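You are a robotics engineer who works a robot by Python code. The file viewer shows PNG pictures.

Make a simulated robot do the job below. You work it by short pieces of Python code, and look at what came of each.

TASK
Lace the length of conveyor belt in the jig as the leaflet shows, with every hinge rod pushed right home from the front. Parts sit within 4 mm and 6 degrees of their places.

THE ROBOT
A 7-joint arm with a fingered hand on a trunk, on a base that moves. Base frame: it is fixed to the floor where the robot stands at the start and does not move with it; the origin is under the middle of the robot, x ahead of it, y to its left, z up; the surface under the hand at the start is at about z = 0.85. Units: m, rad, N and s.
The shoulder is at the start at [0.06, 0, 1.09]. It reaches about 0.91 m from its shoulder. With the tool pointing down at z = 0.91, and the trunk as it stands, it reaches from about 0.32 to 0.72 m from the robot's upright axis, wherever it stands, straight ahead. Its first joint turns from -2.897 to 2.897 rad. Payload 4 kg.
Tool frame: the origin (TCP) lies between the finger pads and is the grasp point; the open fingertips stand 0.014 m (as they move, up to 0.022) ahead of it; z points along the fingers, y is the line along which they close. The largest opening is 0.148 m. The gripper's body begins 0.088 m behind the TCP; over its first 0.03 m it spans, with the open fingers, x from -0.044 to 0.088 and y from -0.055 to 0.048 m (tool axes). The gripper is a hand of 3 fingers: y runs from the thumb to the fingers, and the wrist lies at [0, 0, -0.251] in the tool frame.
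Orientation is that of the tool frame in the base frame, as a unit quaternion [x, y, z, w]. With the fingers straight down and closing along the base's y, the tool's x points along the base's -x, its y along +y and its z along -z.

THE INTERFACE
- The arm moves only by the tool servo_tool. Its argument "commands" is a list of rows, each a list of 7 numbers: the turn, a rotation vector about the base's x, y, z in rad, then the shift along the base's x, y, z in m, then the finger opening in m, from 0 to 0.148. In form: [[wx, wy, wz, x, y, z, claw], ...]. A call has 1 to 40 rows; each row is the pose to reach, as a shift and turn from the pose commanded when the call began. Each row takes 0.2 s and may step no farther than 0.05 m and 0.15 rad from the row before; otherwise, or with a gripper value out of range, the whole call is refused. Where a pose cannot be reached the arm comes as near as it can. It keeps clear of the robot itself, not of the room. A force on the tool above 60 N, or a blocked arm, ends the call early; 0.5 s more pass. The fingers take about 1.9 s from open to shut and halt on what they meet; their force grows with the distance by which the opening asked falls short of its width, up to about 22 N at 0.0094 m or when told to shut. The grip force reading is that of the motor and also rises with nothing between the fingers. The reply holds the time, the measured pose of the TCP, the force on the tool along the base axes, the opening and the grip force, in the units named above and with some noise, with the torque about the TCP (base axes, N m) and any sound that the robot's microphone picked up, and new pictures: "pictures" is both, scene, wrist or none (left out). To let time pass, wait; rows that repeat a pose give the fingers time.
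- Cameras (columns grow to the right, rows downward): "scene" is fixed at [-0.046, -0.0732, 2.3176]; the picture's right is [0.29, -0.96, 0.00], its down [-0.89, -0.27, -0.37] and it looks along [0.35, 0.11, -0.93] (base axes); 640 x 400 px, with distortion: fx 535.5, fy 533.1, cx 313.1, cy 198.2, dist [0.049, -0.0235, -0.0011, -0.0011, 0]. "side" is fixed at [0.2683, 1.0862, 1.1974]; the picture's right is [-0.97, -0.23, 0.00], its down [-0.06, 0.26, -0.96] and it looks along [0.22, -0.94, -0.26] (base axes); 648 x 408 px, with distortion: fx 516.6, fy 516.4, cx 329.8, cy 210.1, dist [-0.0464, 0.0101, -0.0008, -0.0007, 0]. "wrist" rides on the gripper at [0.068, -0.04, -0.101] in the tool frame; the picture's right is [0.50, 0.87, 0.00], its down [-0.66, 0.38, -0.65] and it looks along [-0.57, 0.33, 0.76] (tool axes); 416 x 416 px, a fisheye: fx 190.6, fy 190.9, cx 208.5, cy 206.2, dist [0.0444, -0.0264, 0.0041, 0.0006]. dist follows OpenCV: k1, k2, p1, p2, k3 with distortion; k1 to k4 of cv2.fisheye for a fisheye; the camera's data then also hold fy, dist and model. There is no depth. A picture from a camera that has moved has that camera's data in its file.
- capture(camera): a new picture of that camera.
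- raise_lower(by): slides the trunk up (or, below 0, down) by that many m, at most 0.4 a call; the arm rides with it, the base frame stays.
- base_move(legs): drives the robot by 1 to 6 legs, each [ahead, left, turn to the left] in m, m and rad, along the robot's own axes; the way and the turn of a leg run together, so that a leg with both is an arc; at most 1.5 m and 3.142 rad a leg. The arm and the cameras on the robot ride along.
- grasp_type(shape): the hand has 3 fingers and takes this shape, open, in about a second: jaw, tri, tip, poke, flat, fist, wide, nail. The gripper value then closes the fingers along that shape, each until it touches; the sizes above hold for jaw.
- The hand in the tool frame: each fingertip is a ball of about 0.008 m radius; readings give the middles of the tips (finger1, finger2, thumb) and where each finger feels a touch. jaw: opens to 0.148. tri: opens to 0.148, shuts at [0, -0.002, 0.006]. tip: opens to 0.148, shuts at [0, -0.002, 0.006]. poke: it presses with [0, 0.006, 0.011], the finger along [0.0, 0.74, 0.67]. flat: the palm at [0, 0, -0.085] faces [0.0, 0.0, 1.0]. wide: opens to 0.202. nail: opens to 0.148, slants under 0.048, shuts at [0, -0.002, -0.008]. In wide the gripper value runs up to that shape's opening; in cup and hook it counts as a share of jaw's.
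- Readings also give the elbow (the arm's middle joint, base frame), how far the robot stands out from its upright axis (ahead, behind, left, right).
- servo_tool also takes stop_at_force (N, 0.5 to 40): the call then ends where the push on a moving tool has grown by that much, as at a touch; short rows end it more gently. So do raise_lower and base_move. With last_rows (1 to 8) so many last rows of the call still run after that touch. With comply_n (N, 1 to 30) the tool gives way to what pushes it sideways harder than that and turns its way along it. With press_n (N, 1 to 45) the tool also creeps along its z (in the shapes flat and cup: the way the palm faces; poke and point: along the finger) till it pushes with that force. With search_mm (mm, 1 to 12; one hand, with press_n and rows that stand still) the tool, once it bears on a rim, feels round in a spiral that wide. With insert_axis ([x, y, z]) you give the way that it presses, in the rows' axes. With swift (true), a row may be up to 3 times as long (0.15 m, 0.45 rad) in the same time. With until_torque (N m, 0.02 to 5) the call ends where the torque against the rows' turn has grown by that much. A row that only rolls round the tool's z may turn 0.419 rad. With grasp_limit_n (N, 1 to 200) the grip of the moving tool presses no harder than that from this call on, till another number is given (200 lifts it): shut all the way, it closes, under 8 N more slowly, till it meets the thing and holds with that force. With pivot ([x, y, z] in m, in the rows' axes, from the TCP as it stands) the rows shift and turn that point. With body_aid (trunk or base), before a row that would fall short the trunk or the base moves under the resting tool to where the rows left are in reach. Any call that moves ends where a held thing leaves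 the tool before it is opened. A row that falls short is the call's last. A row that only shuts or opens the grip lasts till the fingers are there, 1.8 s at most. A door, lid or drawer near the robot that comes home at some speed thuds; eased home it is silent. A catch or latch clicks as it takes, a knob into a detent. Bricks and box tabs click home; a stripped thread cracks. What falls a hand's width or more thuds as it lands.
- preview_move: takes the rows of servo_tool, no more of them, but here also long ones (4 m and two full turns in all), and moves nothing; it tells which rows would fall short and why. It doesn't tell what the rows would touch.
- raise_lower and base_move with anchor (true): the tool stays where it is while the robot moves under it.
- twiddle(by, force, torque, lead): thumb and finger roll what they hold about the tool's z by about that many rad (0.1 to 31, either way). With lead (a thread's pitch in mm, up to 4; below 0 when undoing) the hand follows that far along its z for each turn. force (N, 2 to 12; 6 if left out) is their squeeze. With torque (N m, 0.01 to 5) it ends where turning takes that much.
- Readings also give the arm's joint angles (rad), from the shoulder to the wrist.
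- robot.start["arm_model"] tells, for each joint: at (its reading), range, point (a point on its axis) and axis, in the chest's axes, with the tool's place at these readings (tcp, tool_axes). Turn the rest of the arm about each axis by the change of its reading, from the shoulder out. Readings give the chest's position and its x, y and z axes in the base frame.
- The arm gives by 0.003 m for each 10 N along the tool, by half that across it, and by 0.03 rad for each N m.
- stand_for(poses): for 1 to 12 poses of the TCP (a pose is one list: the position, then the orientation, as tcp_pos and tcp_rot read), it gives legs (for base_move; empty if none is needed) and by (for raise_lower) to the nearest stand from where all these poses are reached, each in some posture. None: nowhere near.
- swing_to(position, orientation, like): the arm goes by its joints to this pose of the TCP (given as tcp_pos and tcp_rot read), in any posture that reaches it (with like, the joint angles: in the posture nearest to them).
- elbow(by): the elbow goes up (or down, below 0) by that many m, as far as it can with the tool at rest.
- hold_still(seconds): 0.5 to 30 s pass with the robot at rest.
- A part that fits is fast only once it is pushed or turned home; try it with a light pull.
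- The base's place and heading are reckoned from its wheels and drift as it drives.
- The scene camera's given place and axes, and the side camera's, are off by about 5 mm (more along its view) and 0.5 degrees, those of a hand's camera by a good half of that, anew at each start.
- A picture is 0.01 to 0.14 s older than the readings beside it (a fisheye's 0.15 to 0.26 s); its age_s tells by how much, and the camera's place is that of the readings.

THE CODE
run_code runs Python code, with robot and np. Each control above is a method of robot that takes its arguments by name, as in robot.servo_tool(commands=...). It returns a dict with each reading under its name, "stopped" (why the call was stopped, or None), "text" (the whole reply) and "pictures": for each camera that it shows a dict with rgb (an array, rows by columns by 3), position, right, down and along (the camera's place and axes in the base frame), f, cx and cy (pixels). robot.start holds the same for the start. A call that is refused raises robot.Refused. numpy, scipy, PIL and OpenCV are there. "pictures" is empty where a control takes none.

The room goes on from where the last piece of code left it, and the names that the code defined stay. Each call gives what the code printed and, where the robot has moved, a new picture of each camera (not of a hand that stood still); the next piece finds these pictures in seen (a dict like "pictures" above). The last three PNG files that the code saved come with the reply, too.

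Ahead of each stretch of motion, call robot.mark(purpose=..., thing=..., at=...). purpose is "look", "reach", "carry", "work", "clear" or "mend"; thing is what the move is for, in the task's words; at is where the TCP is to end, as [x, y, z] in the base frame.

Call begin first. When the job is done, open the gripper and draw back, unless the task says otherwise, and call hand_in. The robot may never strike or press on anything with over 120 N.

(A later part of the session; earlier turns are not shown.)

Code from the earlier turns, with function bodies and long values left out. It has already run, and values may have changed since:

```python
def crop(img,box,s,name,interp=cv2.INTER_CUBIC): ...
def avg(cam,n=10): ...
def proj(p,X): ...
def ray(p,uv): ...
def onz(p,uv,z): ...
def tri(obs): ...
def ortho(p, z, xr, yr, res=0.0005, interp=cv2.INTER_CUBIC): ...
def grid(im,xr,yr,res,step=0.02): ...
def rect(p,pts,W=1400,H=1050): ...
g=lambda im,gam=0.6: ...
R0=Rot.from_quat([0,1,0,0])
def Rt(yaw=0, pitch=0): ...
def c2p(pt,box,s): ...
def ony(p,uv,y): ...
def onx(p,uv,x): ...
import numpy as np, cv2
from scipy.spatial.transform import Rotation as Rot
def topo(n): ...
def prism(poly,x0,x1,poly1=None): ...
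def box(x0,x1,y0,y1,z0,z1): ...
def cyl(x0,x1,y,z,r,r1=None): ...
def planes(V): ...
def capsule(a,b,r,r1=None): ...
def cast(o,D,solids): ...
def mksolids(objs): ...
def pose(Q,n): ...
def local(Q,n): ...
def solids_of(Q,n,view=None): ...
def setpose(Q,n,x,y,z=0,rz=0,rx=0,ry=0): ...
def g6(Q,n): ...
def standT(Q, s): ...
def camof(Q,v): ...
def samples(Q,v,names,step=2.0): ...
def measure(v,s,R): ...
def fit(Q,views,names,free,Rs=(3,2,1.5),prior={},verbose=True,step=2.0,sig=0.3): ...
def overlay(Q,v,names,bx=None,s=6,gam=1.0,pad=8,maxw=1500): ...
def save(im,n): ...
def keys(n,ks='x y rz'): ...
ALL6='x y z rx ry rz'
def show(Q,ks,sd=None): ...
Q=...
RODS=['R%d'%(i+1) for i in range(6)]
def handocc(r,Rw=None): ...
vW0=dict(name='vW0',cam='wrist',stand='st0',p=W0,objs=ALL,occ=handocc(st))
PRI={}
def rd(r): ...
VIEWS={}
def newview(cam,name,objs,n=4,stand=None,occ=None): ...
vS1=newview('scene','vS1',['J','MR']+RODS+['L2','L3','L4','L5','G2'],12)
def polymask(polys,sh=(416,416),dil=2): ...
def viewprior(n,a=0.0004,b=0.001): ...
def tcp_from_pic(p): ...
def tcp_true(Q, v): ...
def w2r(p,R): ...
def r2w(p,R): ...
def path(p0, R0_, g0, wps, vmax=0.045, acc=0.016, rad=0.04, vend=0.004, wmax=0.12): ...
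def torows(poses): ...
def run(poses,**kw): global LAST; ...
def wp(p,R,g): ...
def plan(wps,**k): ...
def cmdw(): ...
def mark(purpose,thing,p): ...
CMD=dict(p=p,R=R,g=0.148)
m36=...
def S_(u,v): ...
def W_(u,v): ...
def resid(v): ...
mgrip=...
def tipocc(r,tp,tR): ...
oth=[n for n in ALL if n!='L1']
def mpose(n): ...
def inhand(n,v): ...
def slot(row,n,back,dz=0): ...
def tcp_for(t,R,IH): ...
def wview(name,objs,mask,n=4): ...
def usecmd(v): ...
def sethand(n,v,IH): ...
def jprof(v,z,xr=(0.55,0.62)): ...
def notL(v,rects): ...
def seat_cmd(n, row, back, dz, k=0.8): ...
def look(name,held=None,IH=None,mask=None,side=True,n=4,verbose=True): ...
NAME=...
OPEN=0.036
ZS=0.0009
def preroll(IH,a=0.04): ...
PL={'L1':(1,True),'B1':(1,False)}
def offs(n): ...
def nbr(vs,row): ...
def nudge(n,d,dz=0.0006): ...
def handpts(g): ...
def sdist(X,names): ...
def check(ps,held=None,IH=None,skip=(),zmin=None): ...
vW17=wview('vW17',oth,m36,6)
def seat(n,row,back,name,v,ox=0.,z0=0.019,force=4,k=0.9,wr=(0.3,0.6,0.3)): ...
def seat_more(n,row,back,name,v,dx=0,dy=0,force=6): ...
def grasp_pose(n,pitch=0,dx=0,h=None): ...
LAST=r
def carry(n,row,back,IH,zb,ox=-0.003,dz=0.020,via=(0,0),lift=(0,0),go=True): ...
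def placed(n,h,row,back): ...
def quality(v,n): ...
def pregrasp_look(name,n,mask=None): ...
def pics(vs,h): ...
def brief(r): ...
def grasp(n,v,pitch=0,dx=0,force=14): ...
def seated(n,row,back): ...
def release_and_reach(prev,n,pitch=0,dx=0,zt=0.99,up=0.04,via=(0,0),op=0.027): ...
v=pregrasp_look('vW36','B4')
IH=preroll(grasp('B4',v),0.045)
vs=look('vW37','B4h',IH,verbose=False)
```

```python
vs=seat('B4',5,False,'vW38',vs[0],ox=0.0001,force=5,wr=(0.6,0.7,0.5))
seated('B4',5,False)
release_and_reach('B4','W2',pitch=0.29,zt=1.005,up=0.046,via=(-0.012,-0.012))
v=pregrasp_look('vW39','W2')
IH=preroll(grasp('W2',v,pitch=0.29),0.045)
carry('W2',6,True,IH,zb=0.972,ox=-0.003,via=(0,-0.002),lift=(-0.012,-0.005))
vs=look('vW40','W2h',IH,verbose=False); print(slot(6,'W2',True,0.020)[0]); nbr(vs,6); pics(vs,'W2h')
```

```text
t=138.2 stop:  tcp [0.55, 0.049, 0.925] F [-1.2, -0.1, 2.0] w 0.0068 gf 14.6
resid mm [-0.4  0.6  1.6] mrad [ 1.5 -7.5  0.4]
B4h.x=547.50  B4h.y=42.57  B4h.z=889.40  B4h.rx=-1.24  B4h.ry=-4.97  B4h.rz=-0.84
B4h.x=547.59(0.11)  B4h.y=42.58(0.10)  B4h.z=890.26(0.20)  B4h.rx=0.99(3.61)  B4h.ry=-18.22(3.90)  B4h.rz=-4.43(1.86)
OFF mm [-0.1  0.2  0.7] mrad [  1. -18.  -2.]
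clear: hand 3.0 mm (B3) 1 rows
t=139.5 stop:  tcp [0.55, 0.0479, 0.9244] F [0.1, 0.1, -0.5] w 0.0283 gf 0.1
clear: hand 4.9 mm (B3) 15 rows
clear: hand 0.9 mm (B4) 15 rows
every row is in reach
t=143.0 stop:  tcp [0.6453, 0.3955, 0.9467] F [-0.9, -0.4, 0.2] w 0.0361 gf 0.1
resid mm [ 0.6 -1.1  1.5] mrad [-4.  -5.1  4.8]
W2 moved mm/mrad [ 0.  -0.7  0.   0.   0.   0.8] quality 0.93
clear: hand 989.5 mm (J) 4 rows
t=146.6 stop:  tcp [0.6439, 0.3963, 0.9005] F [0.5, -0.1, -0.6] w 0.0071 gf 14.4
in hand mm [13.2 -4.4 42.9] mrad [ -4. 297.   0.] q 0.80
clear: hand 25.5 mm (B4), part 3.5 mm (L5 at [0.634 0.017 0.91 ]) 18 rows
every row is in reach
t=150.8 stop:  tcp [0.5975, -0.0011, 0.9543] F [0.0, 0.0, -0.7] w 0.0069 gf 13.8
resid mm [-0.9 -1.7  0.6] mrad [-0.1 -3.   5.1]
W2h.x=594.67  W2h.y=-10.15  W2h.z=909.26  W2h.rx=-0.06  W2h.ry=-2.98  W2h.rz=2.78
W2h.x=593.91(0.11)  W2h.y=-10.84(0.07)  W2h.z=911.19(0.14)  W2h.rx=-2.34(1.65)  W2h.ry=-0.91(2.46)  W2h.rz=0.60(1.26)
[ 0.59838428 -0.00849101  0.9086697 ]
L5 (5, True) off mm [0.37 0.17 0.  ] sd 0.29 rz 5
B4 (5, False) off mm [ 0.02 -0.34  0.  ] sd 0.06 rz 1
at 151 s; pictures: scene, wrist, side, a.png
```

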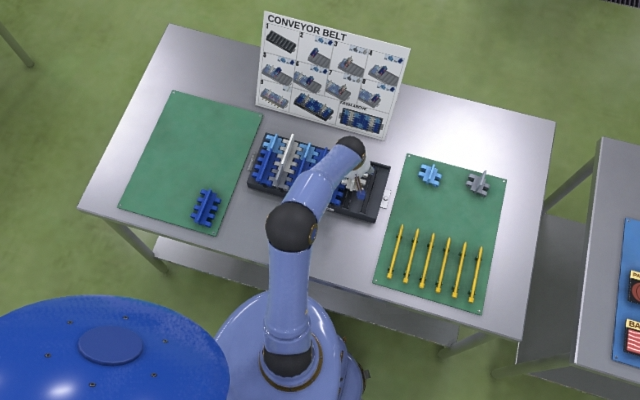

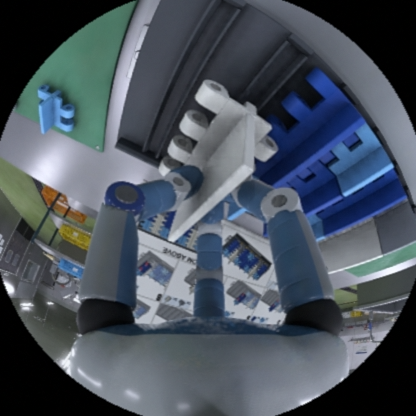

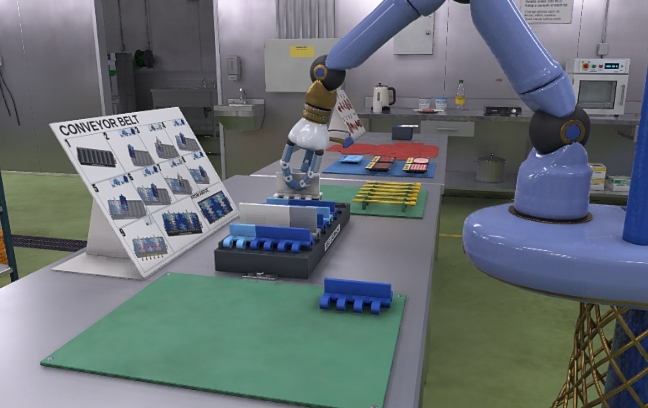

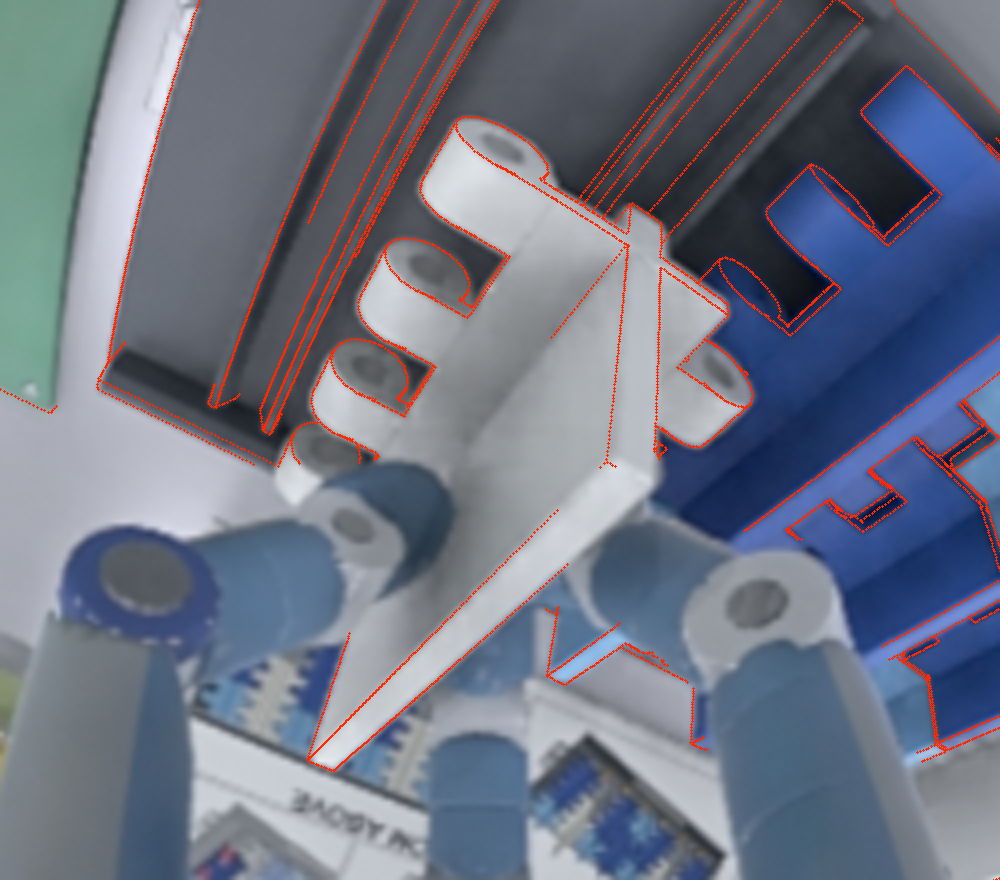

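```python
vs=seat('W2',6,True,'vW41',vs[0],ox=0.0002,force=5,wr=(0.6,0.7,0.5))
seated('W2',6,True)
release_and_reach('W2','G2',pitch=0.42,zt=1.0,up=0.046,via=(-0.018,0.008))
v=pregrasp_look('vW42','G2')
IH=preroll(grasp('G2',v,pitch=0.42),0.045)
carry('G2',6,False,IH,zb=0.935,ox=-0.004,via=(-0.012,-0.012),lift=(-0.012,0.005))
vs=look('vW43','G2h',IH,verbose=False); print(slot(6,'G2',False,0.020)[0]); nbr(vs,6); pics(vs,'G2h')
```

```text
t=152.7 stop:  tcp [0.6025, 0.0009, 0.9326] F [0.7, -0.4, 1.1] w 0.007 gf 13.5
resid mm [ 0.  -0.9  2.3] mrad [-1.5 -4.8 -0.1]
W2h.x=599.19  W2h.y=-8.27  W2h.z=889.60  W2h.rx=-1.63  W2h.ry=-1.92  W2h.rz=-7.51
W2h.x=599.08(0.13)  W2h.y=-8.10(0.07)  W2h.z=889.67(0.15)  W2h.rx=1.93(1.78)  W2h.ry=4.95(2.65)  W2h.rz=-1.23(1.35)
OFF mm [0.7 0.4 0.1] mrad [2. 5. 1.]
clear: hand 2.7 mm (B4) 1 rows
t=153.8 stop:  tcp [0.6022, 0.0006, 0.9326] F [0.2, 0.1, 0.1] w 0.0277 gf 0.1
clear: hand 5.1 mm (B4) 14 rows
clear: hand 4.5 mm (W2) 14 rows
every row is in reach
t=156.9 stop:  tcp [0.6932, -0.353, 0.9473] F [0.5, 0.4, -0.3] w 0.0364 gf 0.1
resid mm [-1.1  1.   2.5] mrad [-0.4 -2.6  2.5]
G2 moved mm/mrad [0.5 1.  0.  0.  0.  7.2] quality 0.73
clear: hand 989.5 mm (J) 4 rows
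t=159.9 stop:  tcp [0.6929, -0.3504, 0.9026] F [0.9, 0.5, 0.9] w 0.0064 gf 14.3
in hand mm [20.8 -4.1 42.4] mrad [ -1. 425.   8.] q 0.76
clear: hand 8.4 mm (W2), part 3.5 mm (B4 at [0.531 0.017 0.91 ]) 15 rows
every row is in reach
t=163.4 stop:  tcp [0.5219, -0.0001, 0.9565] F [-0.2, 0.1, 0.1] w 0.0066 gf 14.0
resid mm [0.5 1.  0.3] mrad [ 2.1 -6.6 -3.9]
G2h.x=518.98  G2h.y=-7.18  G2h.z=908.98  G2h.rx=2.11  G2h.ry=-6.62  G2h.rz=-6.23
G2h.x=519.13(0.18)  G2h.y=-6.76(0.09)  G2h.z=909.97(0.20)  G2h.rx=15.39(2.50)  G2h.ry=-19.75(3.95)  G2h.rz=16.29(2.43)
[ 0.52218448 -0.0083162   0.9086697 ]
L5 (5, True) off mm [0.5  0.14 0.  ] sd 0.33 rz 5
B4 (5, False) off mm [-0.27 -0.46  0.  ] sd 0.12 rz -0
W2 (6, True) off mm [0.87 0.29 0.  ] sd 0.23 rz 0
at 163 s; pictures: scene, wrist, side, a.png
```

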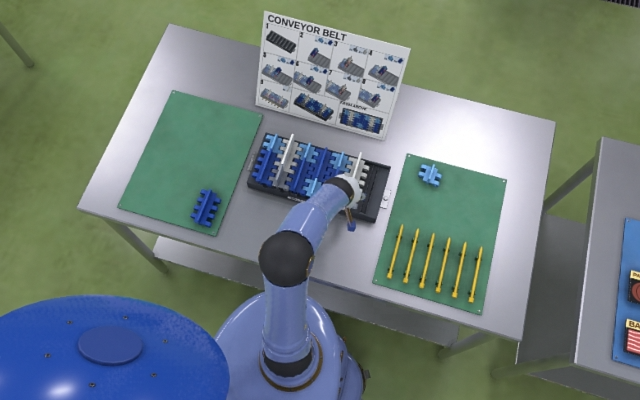

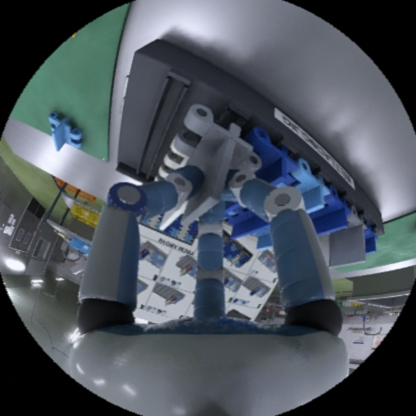

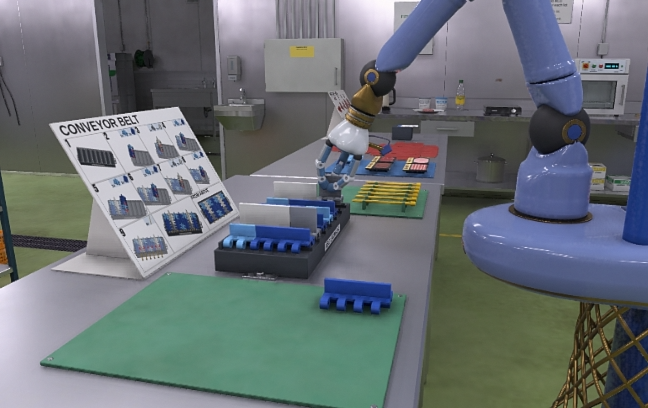

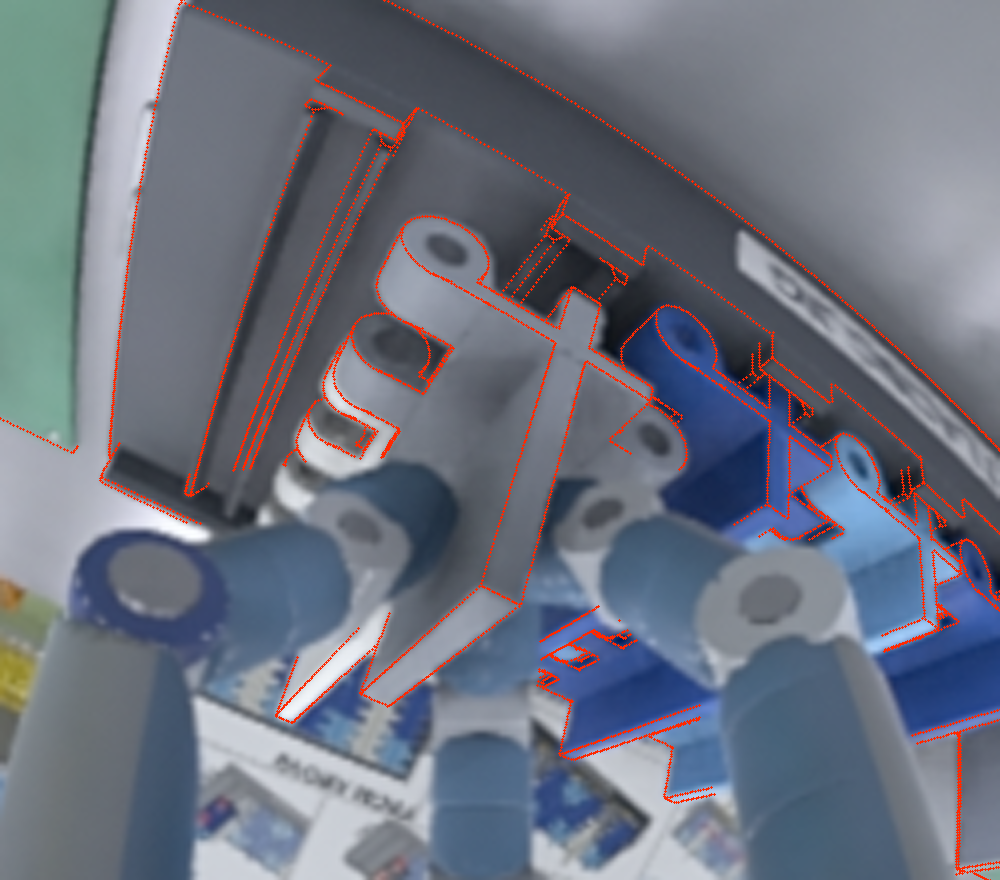

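```python
vs=seat('G2',6,False,'vW44',vs[0],ox=0.0002,force=5,wr=(0.6,0.7,0.5))
seated('G2',6,False)
release_and_reach('G2','L2',pitch=0.12,zt=0.995,via=(-0.012,0.008))
v=pregrasp_look('vW45','L2')
IH=preroll(grasp('L2',v,pitch=0.12),0.045)
carry('L2',7,True,IH,zb=0.93,ox=-0.003,via=(0,-0.012),lift=(-0.006,0.003))
vs=look('vW46','L2h',IH,verbose=False); print(slot(7,'L2',True,0.020)[0]); nbr(vs,7); pics(vs,'L2h')
```

```text
t=165.2 stop:  tcp [0.5258, -0.001, 0.9365] F [0.6, 2.2, 3.2] w 0.0066 gf 13.9
resid mm [0.1 0.1 1.9] mrad [-3.2 -7.3 -0.5]
G2h.x=522.22  G2h.y=-9.20  G2h.z=889.35  G2h.rx=-3.55  G2h.ry=-2.58  G2h.rz=1.03
G2h.x=522.07(0.21)  G2h.y=-8.53(0.09)  G2h.z=889.77(0.21)  G2h.rx=10.41(2.52)  G2h.ry=-5.80(3.90)  G2h.rz=0.30(2.74)
OFF mm [-0.1 -0.2  0.2] mrad [10. -6.  3.]
clear: hand 2.0 mm (W2) 1 rows
t=166.3 stop:  tcp [0.5266, -0.0003, 0.9355] F [0.8, 0.2, -0.1] w 0.029 gf 0.1
clear: hand 2.2 mm (W2) 12 rows
clear: hand 2.2 mm (W2) 12 rows
every row is in reach
t=169.2 stop:  tcp [0.683, -0.2097, 0.9301] F [0.3, 0.8, -0.6] w 0.036 gf 0.0
resid mm [-0.6 -0.7 -1.1] mrad [-0.9 -2.7 -1.4]
L2 moved mm/mrad [-0.  -0.7  0.   0.   0.  -5.6] quality 0.93
clear: hand 17.9 mm (MR) 4 rows
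t=172.1 stop:  tcp [0.684, -0.2099, 0.8929] F [-0.2, 0.2, 0.3] w 0.0052 gf 8.4
in hand mm [ 6.  -4.1 36.2] mrad [ -1. 130.  28.] q 0.87
clear: hand 16.2 mm (W2), part 3.5 mm (W2 at [ 0.634 -0.034  0.91 ]) 10 rows
every row is in reach
t=174.6 stop:  tcp [0.6227, -0.0524, 0.946] F [0.5, 0.3, -0.8] w 0.0056 gf 13.6
resid mm [-0.5  0.2  1. ] mrad [-1.9 -7.3  1.8]
L2h.x=620.47  L2h.y=-59.27  L2h.z=909.69  L2h.rx=-1.84  L2h.ry=-7.31  L2h.rz=-0.44
L2h.x=621.22(0.24)  L2h.y=-58.72(0.10)  L2h.z=910.41(0.30)  L2h.rx=2.60(3.95)  L2h.ry=-29.64(6.81)  L2h.rz=33.87(3.19)
[ 0.62366767 -0.05934914  0.9086697 ]
W2 (6, True) off mm [0.8  0.34 0.  ] sd 0.05 rz 1
G2 (6, False) off mm [-0.01 -0.3   0.  ] sd 0.06 rz 1
at 175 s; pictures: scene, wrist, side, a.png
```

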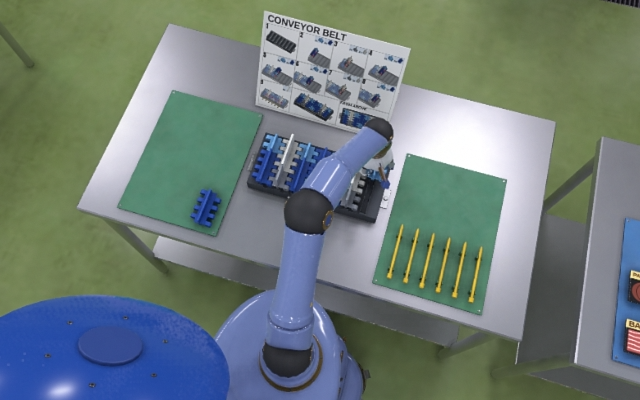

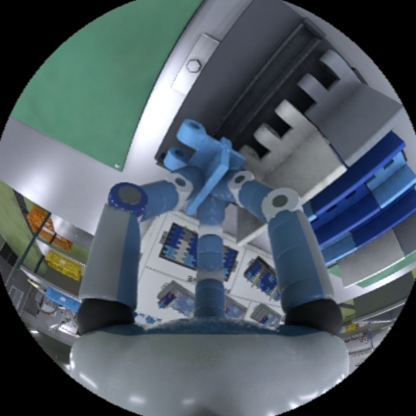

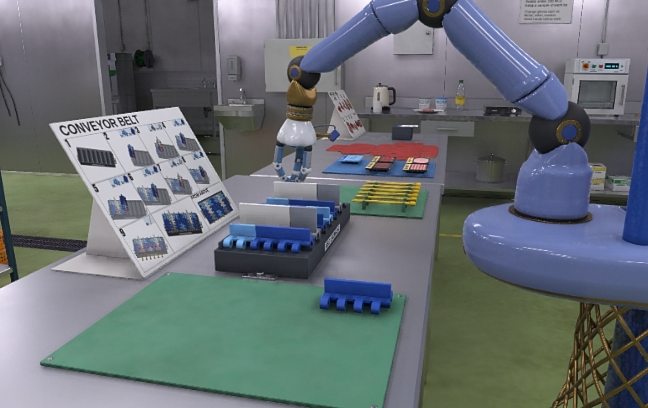

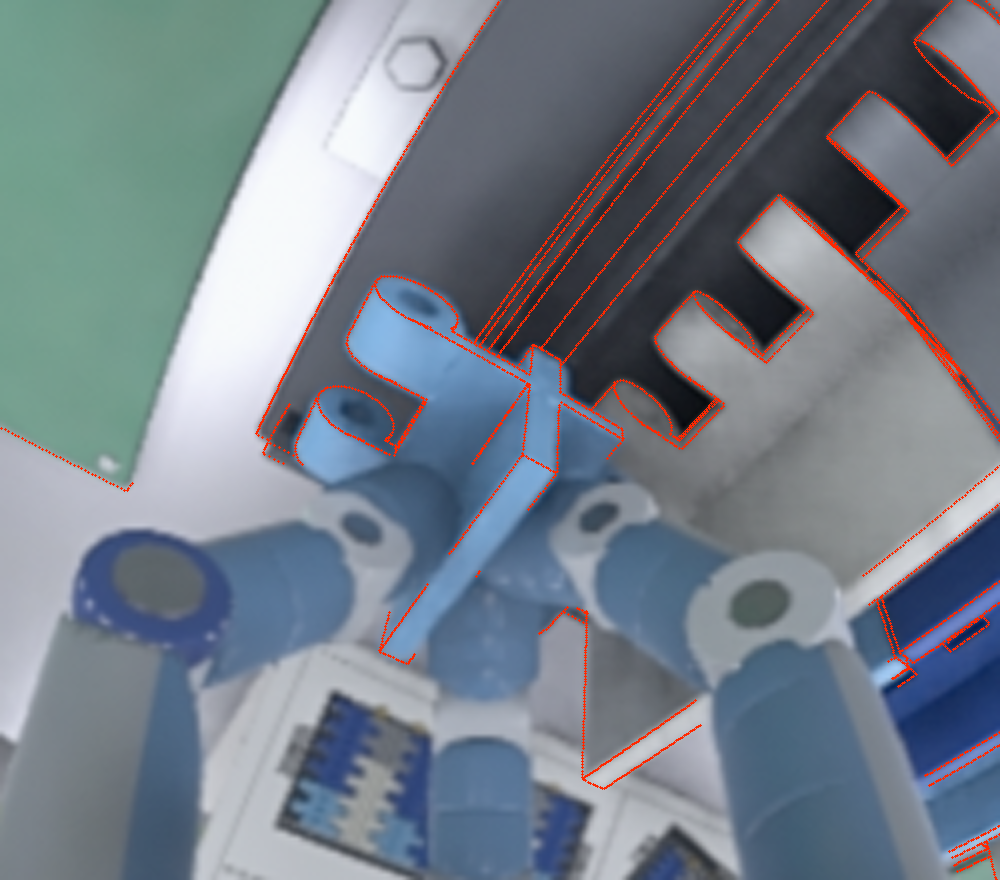

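```python
vs=seat('L2',7,True,'vW47',vs[0],ox=0.0005,force=5,k=0.75,wr=(0.6,0.7,0.5))
seated('L2',7,True)
release_and_reach('L2','B5',zt=1.01)
v=pregrasp_look('vW48','B5')
IH=preroll(grasp('B5',v),0.045)
carry('B5',7,False,IH,zb=0.972,ox=-0.0035,via=(-0.012,-0.006),lift=(0,-0.01))
vs=look('vW49','B5h',IH,verbose=False); print(slot(7,'B5',False,0.020)[0]); nbr(vs,7); pics(vs,'B5h')
```

```text
t=176.5 stop:  tcp [0.627, -0.0517, 0.9249] F [-0.2, -0.3, 4.0] w 0.0056 gf 13.9
resid mm [-0.5  0.8  1.8] mrad [-0.7 -7.3 -1.5]
L2h.x=623.92  L2h.y=-58.67  L2h.z=888.89  L2h.rx=2.00  L2h.ry=-7.43  L2h.rz=-5.71
L2h.x=623.56(0.24)  L2h.y=-58.90(0.10)  L2h.z=889.32(0.32)  L2h.rx=-3.84(4.14)  L2h.ry=2.57(6.59)  L2h.rz=1.58(3.27)
OFF mm [-0.1  0.4 -0.2] mrad [-4.  3.  4.]
clear: hand 0.9 mm (W2) 1 rows
t=177.9 stop:  tcp [0.6275, -0.0514, 0.9234] F [0.1, -0.3, 0.6] w 0.026 gf 0.0
clear: hand 2.8 mm (W2) 19 rows
clear: hand 0.6 mm (L2) 19 rows
every row is in reach
t=182.1 stop:  tcp [0.3906, 0.386, 0.9319] F [-0.1, 0.2, 0.3] w 0.0351 gf 0.0
resid mm [-1.5  0.1  2.7] mrad [-1.1 -7.6 -1.9]
B5 moved mm/mrad [-0.1  0.3  0.   0.   0.  -6.3] quality 0.91
clear: hand 989.5 mm (J) 4 rows
t=184.8 stop:  tcp [0.3916, 0.3853, 0.8929] F [0.0, -0.2, 0.7] w 0.0054 gf 13.5
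in hand mm [ 0.7 -2.8 38. ] mrad [-1.  8. 14.] q 0.93
clear: hand 17.5 mm (W2), part 3.5 mm (W2 at [ 0.583 -0.034  0.91 ]) 19 rows
every row is in reach
t=189.0 stop:  tcp [0.5467, -0.0522, 0.9483] F [0.1, 1.1, -0.5] w 0.0046 gf 14.3
resid mm [-0.1  0.5  3.3] mrad [-1.6 -0.1 -2.5]
B5h.x=543.84  B5h.y=-58.71  B5h.z=912.02  B5h.rx=-1.57  B5h.ry=-0.15  B5h.rz=-4.82
B5h.x=544.00(0.10)  B5h.y=-59.60(0.09)  B5h.z=913.59(0.19)  B5h.rx=-1.86(3.15)  B5h.ry=-12.74(3.76)  B5h.rz=28.08(1.58)
[ 0.54746787 -0.05917434  0.9086697 ]
W2 (6, True) off mm [0.97 0.36 0.  ] sd 0.22 rz 1
G2 (6, False) off mm [ 0.03 -0.33  0.  ] sd 0.08 rz 0
L2 (7, True) off mm [-0.08  0.4   0.  ] sd 0.25 rz 3
at 189 s; pictures: scene, wrist, side, a.png
```

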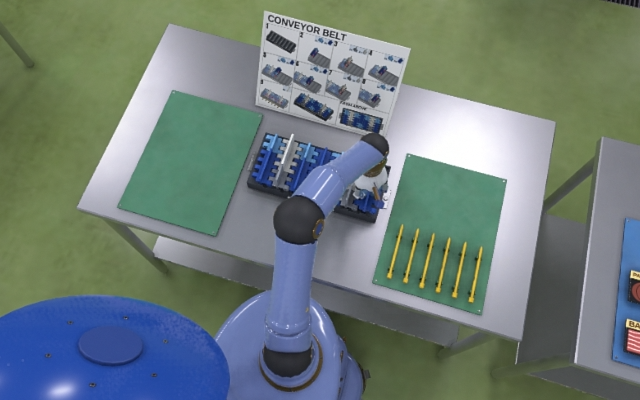

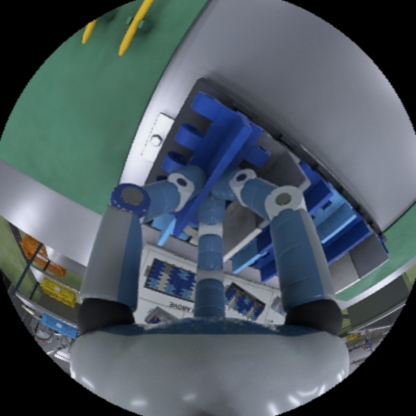

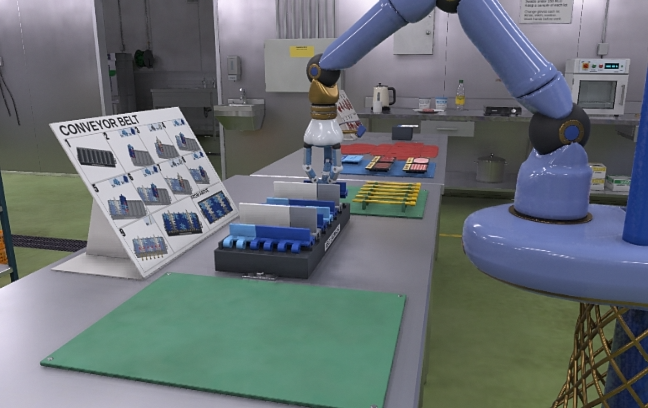

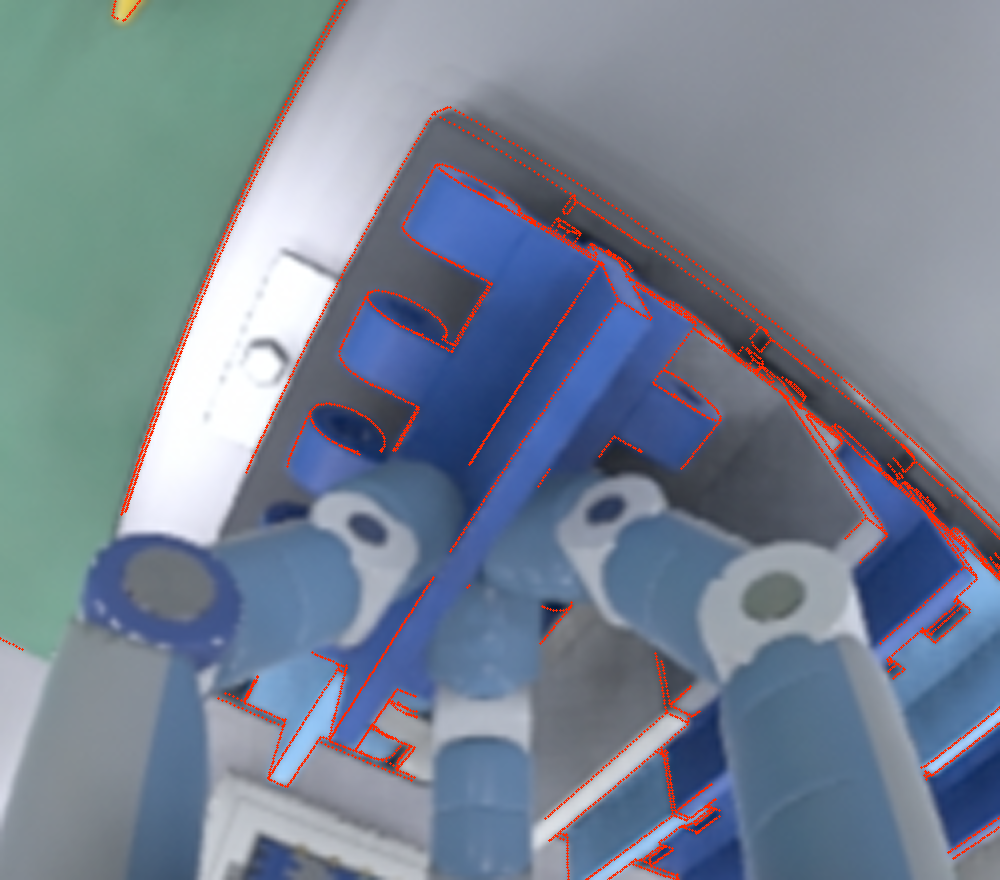

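```python
vs=seat('B5',7,False,'vW50',vs[0],ox=0.0002,force=5,z0=0.022,wr=(0.3,0.5,0.15))
seated('B5',7,False)
for n in sorted(PL,key=lambda n:PL[n]): print(n,PL[n],(offs(n)*1e3).round(2),round(1e3*(Q[n+'.rz']-Q['J.rz'])))
for n in RODS: show(Q,keys(n,'x y z rz'))
```

```text
t=190.5 stop:  tcp [0.551, -0.0525, 0.9276] F [-0.1, -0.1, 4.7] w 0.0045 gf 14.0
resid mm [-0.4  0.1  3.1] mrad [-5.8 -4.5  1.5]
B5h.x=547.44  B5h.y=-59.49  B5h.z=890.14  B5h.rx=-4.40  B5h.ry=-5.65  B5h.rz=1.72
B5h.x=547.48(0.11)  B5h.y=-59.32(0.09)  B5h.z=890.43(0.19)  B5h.rx=-0.02(3.25)  B5h.ry=-11.62(3.58)  B5h.rz=-1.66(1.68)
OFF mm [ 0.  -0.1  0.9] mrad [ -0. -12.   1.]
B1 (1, False) [-0.55 -0.62  0.  ] -2
L1 (1, True) [ 0.34 -0.88  0.  ] 0
G1 (2, False) [ 0.48 -0.15  0.  ] -4
W1 (2, True) [0.68 0.14 0.  ] -1
B2 (3, False) [ 0.1  -0.57  0.  ] -1
L3 (3, True) [ 0.34 -0.23  0.  ] -7
L4 (4, False) [-0.42 -0.58  0.  ] 0
B3 (4, True) [ 0.21 -0.49  0.  ] 2
B4 (5, False) [-0.27 -0.46  0.  ] 0
L5 (5, True) [0.5  0.14 0.  ] 5
G2 (6, False) [ 0.03 -0.33  0.  ] 0
W2 (6, True) [0.97 0.36 0.  ] 1
B5 (7, False) [ 0.01 -0.14  0.  ] 1
L2 (7, True) [-0.08  0.4   0.  ] 3
R1.x=351.13  R1.y=-175.81  R1.z=878.50  R1.rz=-3.24
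R2.x=351.18  R2.y=-220.67  R2.z=879.04  R2.rz=-2.98
R3.x=351.06  R3.y=-265.63  R3.z=878.86  R3.rz=-2.13
R4.x=350.79  R4.y=-310.77  R4.z=878.44  R4.rz=-0.81
R5.x=350.70  R5.y=-355.90  R5.z=878.35  R5.rz=-0.48
R6.x=349.96  R6.y=-400.45  R6.z=879.66  R6.rz=-2.43
at 191 s; pictures: scene, wrist, side, a.png
```

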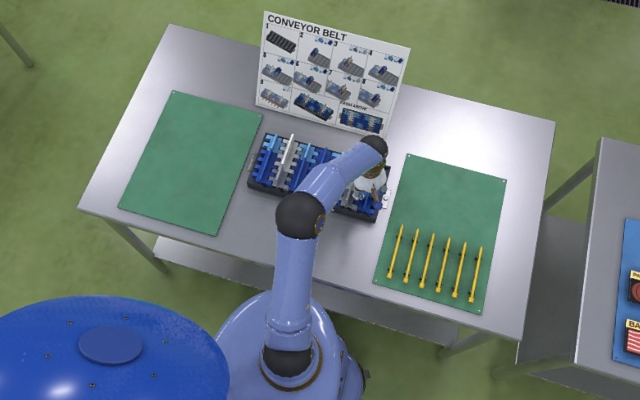

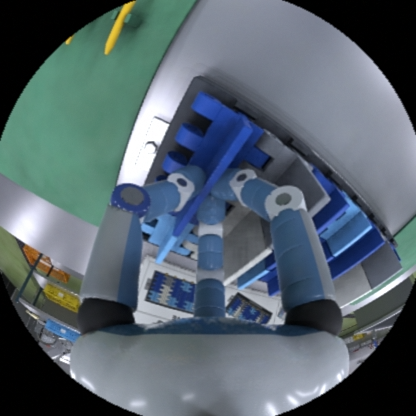

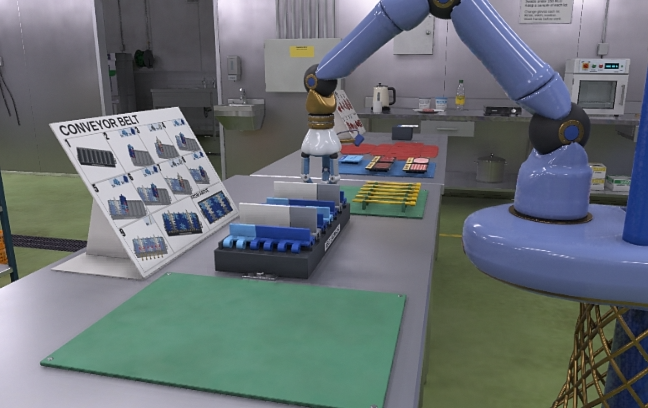

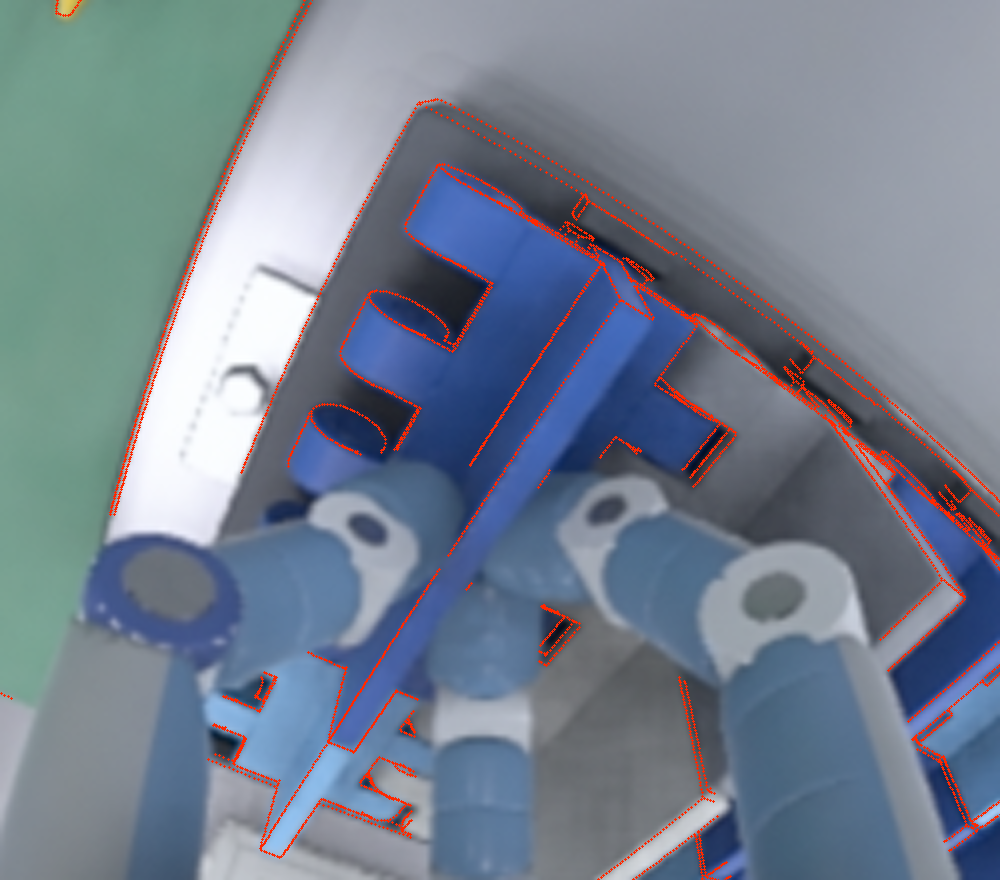

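```python
cp,cR=cmdw()
mark('clear',NAME['B'],cp+[0,0,0.06])
ps=[wp(cp,cR,0.027)]; assert check(ps,skip=['B5'])>-0.003; run(ps)
ps=plan([wp(cp+[0,0,0.04],cR,0.03),wp([0.546,-0.105,0.985],Rt(0),0.032)],rad=0.02); assert check(ps,skip=['B5'])>0; run(ps)
robot.mark(purpose='reach',thing='hinge rod',at=[0.40,-0.15,0.985])
h0=np.array(LAST['chest axes'])[0]; 
r=robot.base_move(legs=[[-0.15,-0.05,0]]); LAST=r; print(r['text']); h1=np.array(r['chest axes'])[0]; print(h0,h1)
```

```text
clear: hand 2.9 mm (G2) 1 rows
t=192.3 stop:  tcp [0.5511, -0.0525, 0.9273] F [0.1, -0.1, 0.0] w 0.0262 gf 0.0
clear: hand 4.5 mm (G2) 6 rows
t=193.9 stop:  tcp [0.5476, -0.103, 0.9863] F [0.0, -0.6, -0.9] w 0.0306 gf 0.1
time_s: 195.6
tcp_pos: [0.396, -0.1506, 0.9863]
tcp_rot: [-0.002, 1.0, -0.001, 0.004]
contact_force: [0.0, -0.5, -0.3]
ft_torque: [-0.03, 0.01, 0.01]
gripper_width: 0.0306
grasp_force: 0.0
shape: jaw
fingertips: [[0.0195, 0.012, 0.0058], [-0.0196, 0.0115, 0.0065], [-0.0003, -0.023, 0.0064]]
joint angles: [-0.103, 0.565, -0.485, 1.56, 0.29, 1.08, -2.023]
elbow: [0.1147, -0.0267, 1.355]
trunk travel left (down, up): [-0.525, 0.065]
robot x, y, heading: [-0.1554, -0.0349, 0.002]
stands out: [0.607, 0.302, 0.328, 0.301]
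chest position: [-0.1518, -0.0338, 1.0889]
chest axes: [[1.0, 0.0056, 0.0003], [-0.0056, 1.0, 0.0], [-0.0003, 0.0, 1.0]]
[1.     0.0035 0.    ] [1.0e+00 5.6e-03 3.0e-04]
at 196 s; pictures: scene, wrist, side
```

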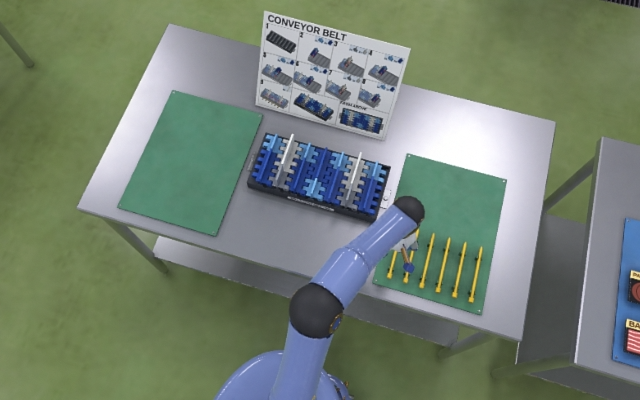

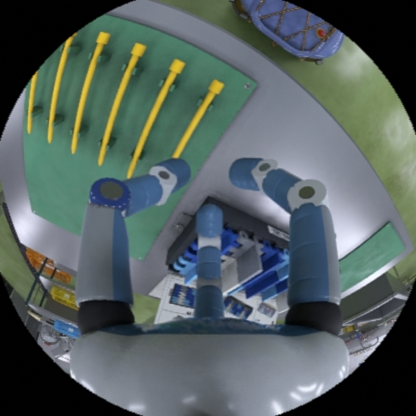

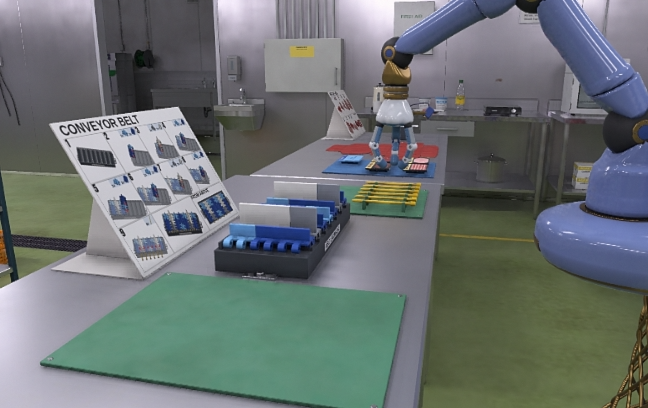

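```python
pp,RR=tcp_from_pic(seen['wrist'])
CMD.update(p=np.r_[(pp[:2]+np.array(r['tcp_pos'][:2]))/2,CMD['p'][2]],R=Rot.from_euler('z',0.0021)*CMD['R'])
for k in ALL6.split(): Q['stR.'+k]=Q['stM.'+k]
STAND='stR'
m32=cv2.dilate((m36|np.roll(m36,3,1)|np.roll(m36,-3,1)).astype(np.uint8),np.ones((3,3),np.uint8))>0
vW51=wview('vW51',oth,m32,6)
fit(Q,[vW51],oth,keys('stR','x y'),Rs=(6,5,4,3)); show(Q,keys('stR'))
fr=sum([keys(n,'x y z rz') for n in RODS],[])+['rl','rr','hl','hr','tl','tr']+keys('stR','x y')+viewprior('vW51',0.0008,0.004)
vD51=newview('side','vD51',oth,8)
sd=fit(Q,[vS1,vD51,vW0,vW17,VIEWS['vW18'],vW51],RODS+['MR','J'],fr,Rs=(3,2,1.5,1.5),prior=PRI)
for n in RODS: show(Q,keys(n,'x y z rz'),sd)
show(Q,['rl','rr','hl','hr','tl','tr']+keys('stR'),sd); e=resid(vW51); print(e[0],e[1].as_rotvec())
def hinge(i,x=0.4973):
    y=Q['J.y']+(3.5-i)*Q['pitch']+Q['J.rz']*(x-Q['J.x'])-0.0003
    return np.array([x,y,Q['tz']+Q['jh']+ZS+Q['zk']])
for i in (1,6):
    h=hinge(i); print(h)
    ps=[wp(h+[-0.11,0.004,0.03],Rt(0),0.03),wp(h+[-0.11,0.004,0.006],Rt(0),0.03),wp(h+[-0.053,0.004,0.006],Rt(0),0.03),wp(h+[-0.135,0,0.0],Rt(0,0.95),0.03),wp(h+[-0.025,0,0.0],Rt(0,0.95),0.03)]
    print(robot.preview_move(commands=torows(ps))['text'].split('\n')[0])
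save(overlay(Q,vW51,oth,bx=(20,15,270,200),s=5,gam=0.8),'a.png')
```

```text
n 1623 wmed px 0.38
stR.x=2.44  stR.y=-3.32  stR.rz=-2.00
n 5686 wmed px 0.13
R1.x=349.80(0.29)  R1.y=-176.15(0.11)  R1.z=877.54(0.17)  R1.rz=-7.18(1.15)
R2.x=349.46(0.29)  R2.y=-221.40(0.12)  R2.z=877.82(0.26)  R2.rz=-4.87(1.09)
R3.x=349.40(0.27)  R3.y=-266.36(0.17)  R3.z=878.19(0.35)  R3.rz=-4.71(1.26)
R4.x=349.00(0.31)  R4.y=-310.83(0.27)  R4.z=879.05(0.45)  R4.rz=-6.01(1.67)
R5.x=349.22(0.48)  R5.y=-355.72(0.36)  R5.z=878.73(0.42)  R5.rz=-6.15(2.71)
R6.x=349.61(0.62)  R6.y=-400.51(0.37)  R6.z=879.20(0.39)  R6.rz=-2.96(4.05)
rl=151.32(0.29)  rr=3.41(0.02)  hl=12.09(0.26)  hr=5.85(0.09)  tl=7.91(0.40)  tr=1.41(0.14)  stR.x=-0.51(0.86)  stR.y=-3.98(0.84)  stR.rz=-2.00
[0.00068026 0.00020267 0.00155449] [ 0.00133367 -0.00712774  0.00100178]
[0.4973     0.22004115 0.89840846]
every row is in reach
[ 0.4973     -0.03395885  0.89840846]
every row is in reach
at 196 s; pictures: scene, wrist, side, a.png
```

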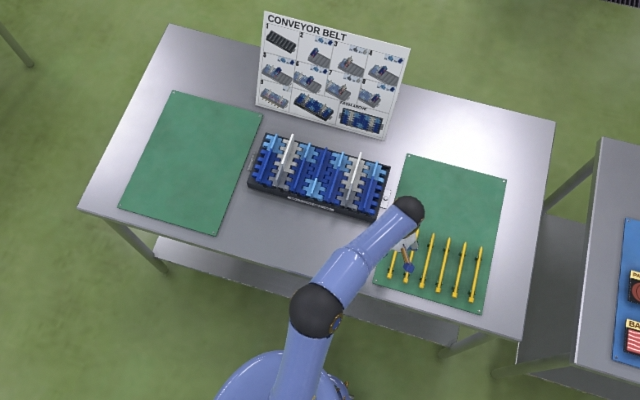

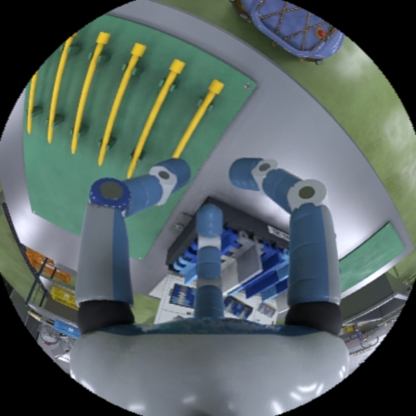

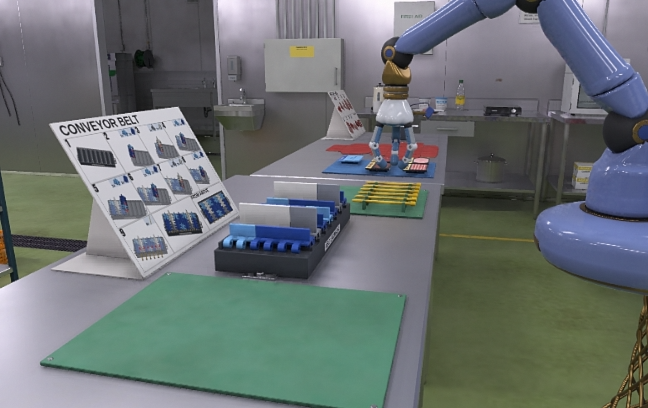

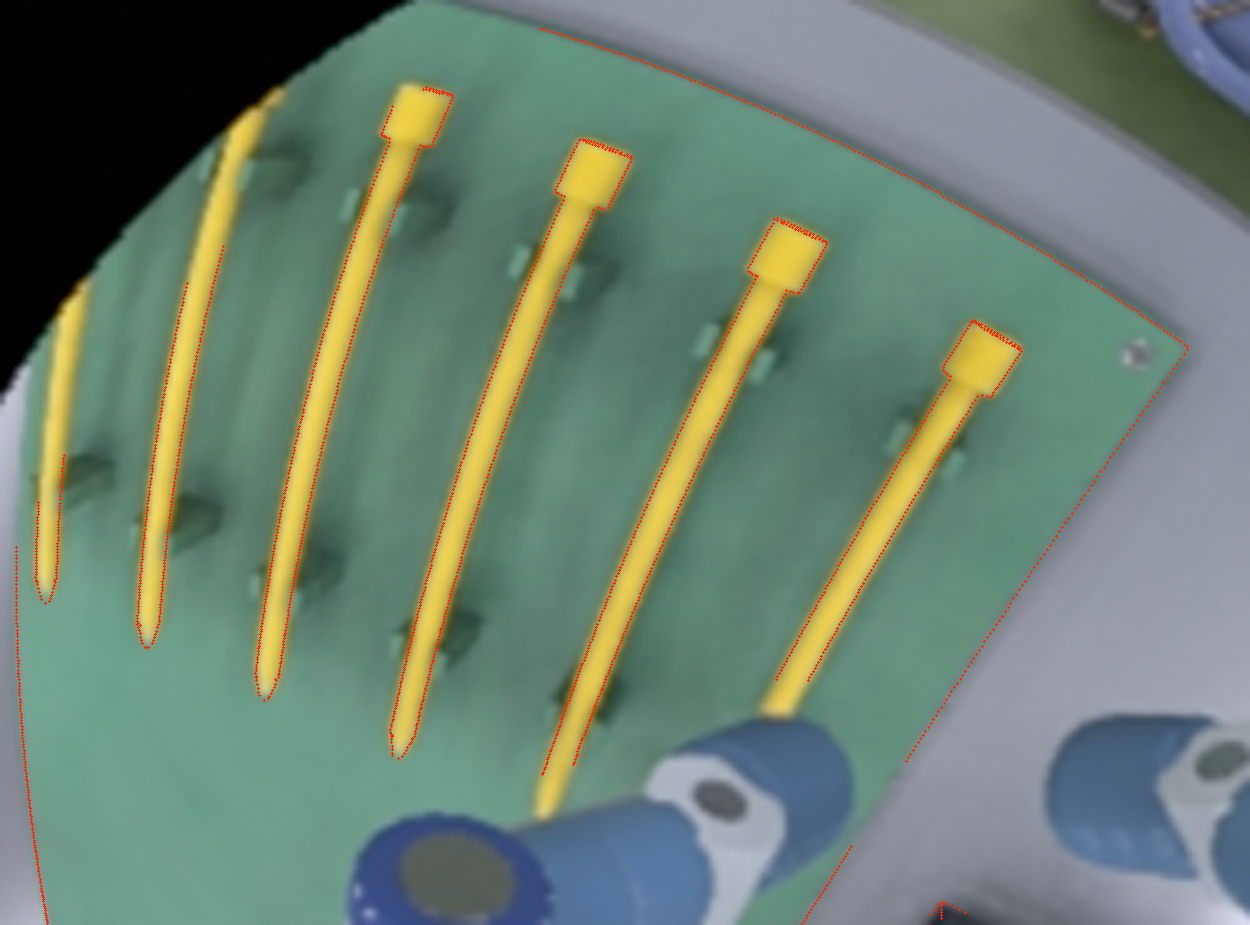

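```python
for n in RODS: Q[n+'.z']=0.8784
GX=0.043; ROPEN=0.030
def rod_grasp_pose(n):
    Rz=Rot.from_euler('z',Q[n+'.rz'])
    return np.array([Q[n+'.x'],Q[n+'.y'],Q[n+'.z']+0.006])+Rz.apply([GX,0.0045,0]),Rt(Q[n+'.rz'])
def settle():
    global LAST
    LAST=robot.hold_still(seconds=0.5); return LAST
def rod_pre_look(name,n):
    v=wview(name,oth,m32,4); 
    fit(Q,[v],oth,viewprior(name,0.0015,0.005),Rs=(4,3,2,1.5),prior=PRI,verbose=False); e=resid(v); print('resid mm',(e[0]*1e3).round(1),'mrad',(e[1].as_rotvec()*1e3).round(1))
    old=g6(Q,n); pr={n+'.z':(0.8784,0.0003)}
    sd=fit(Q,[v],[n],keys(n,'x y z rz'),Rs=(3,2,1.5),prior=pr,verbose=False); d=g6(Q,n)-old; q=quality(v,n); print(n,'moved mm/mrad',(d*1e3).round(1),'quality %.2f'%q)
    if q<0.7 or np.abs(d[:2]).max()>0.002:
        save(overlay(Q,v,oth,bx=(0,0,416,330),s=3,gam=0.8),'a.png'); raise RuntimeError('rod not where expected')
    return v
gp,gR=rod_grasp_pose('R1')
ps=plan([wp(gp+[0,0.001,0.05],gR,ROPEN),wp(gp+[0,0,0.022],gR,ROPEN)]); assert check(ps)>0.002
mark('reach',NAME['R'],gp); run(ps); settle()
v=rod_pre_look('vW52','R1'); save(overlay(Q,v,oth,bx=(20,15,340,290),s=3,gam=0.8),'a.png')
vD52=newview('side','vD52',oth,6); tp,tR=tcp_true(Q,v); c=camof(Q,vD52)
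im=overlay(Q,vD52,RODS,bx=(345,140,430,212),s=12)
for t in LAST['fingertips']:
    X=tR.apply(t)+tp; u=(proj(c,X)-(345,140)+0.5)*12-0.5; cv2.circle(im,(int(u[0]),int(u[1])),int(12*0.008*516/np.linalg.norm(X-c['position'])),(0,255,0),1)
save(im,'b.png')
```

```text
clear: hand 14.3 mm (R1) 5 rows
t=196.8 stop:  tcp [0.3943, -0.1683, 0.9068] F [-0.1, -0.3, -0.5] w 0.0306 gf 0.0
resid mm [-0.6  0.6  0.9] mrad [-1.6 -5.5  0.8]
R1 moved mm/mrad [-0.1 -0.1 -0.1  0.   0.   1.8] quality 1.00
at 197 s; pictures: scene, wrist, side, a.png, b.png
```

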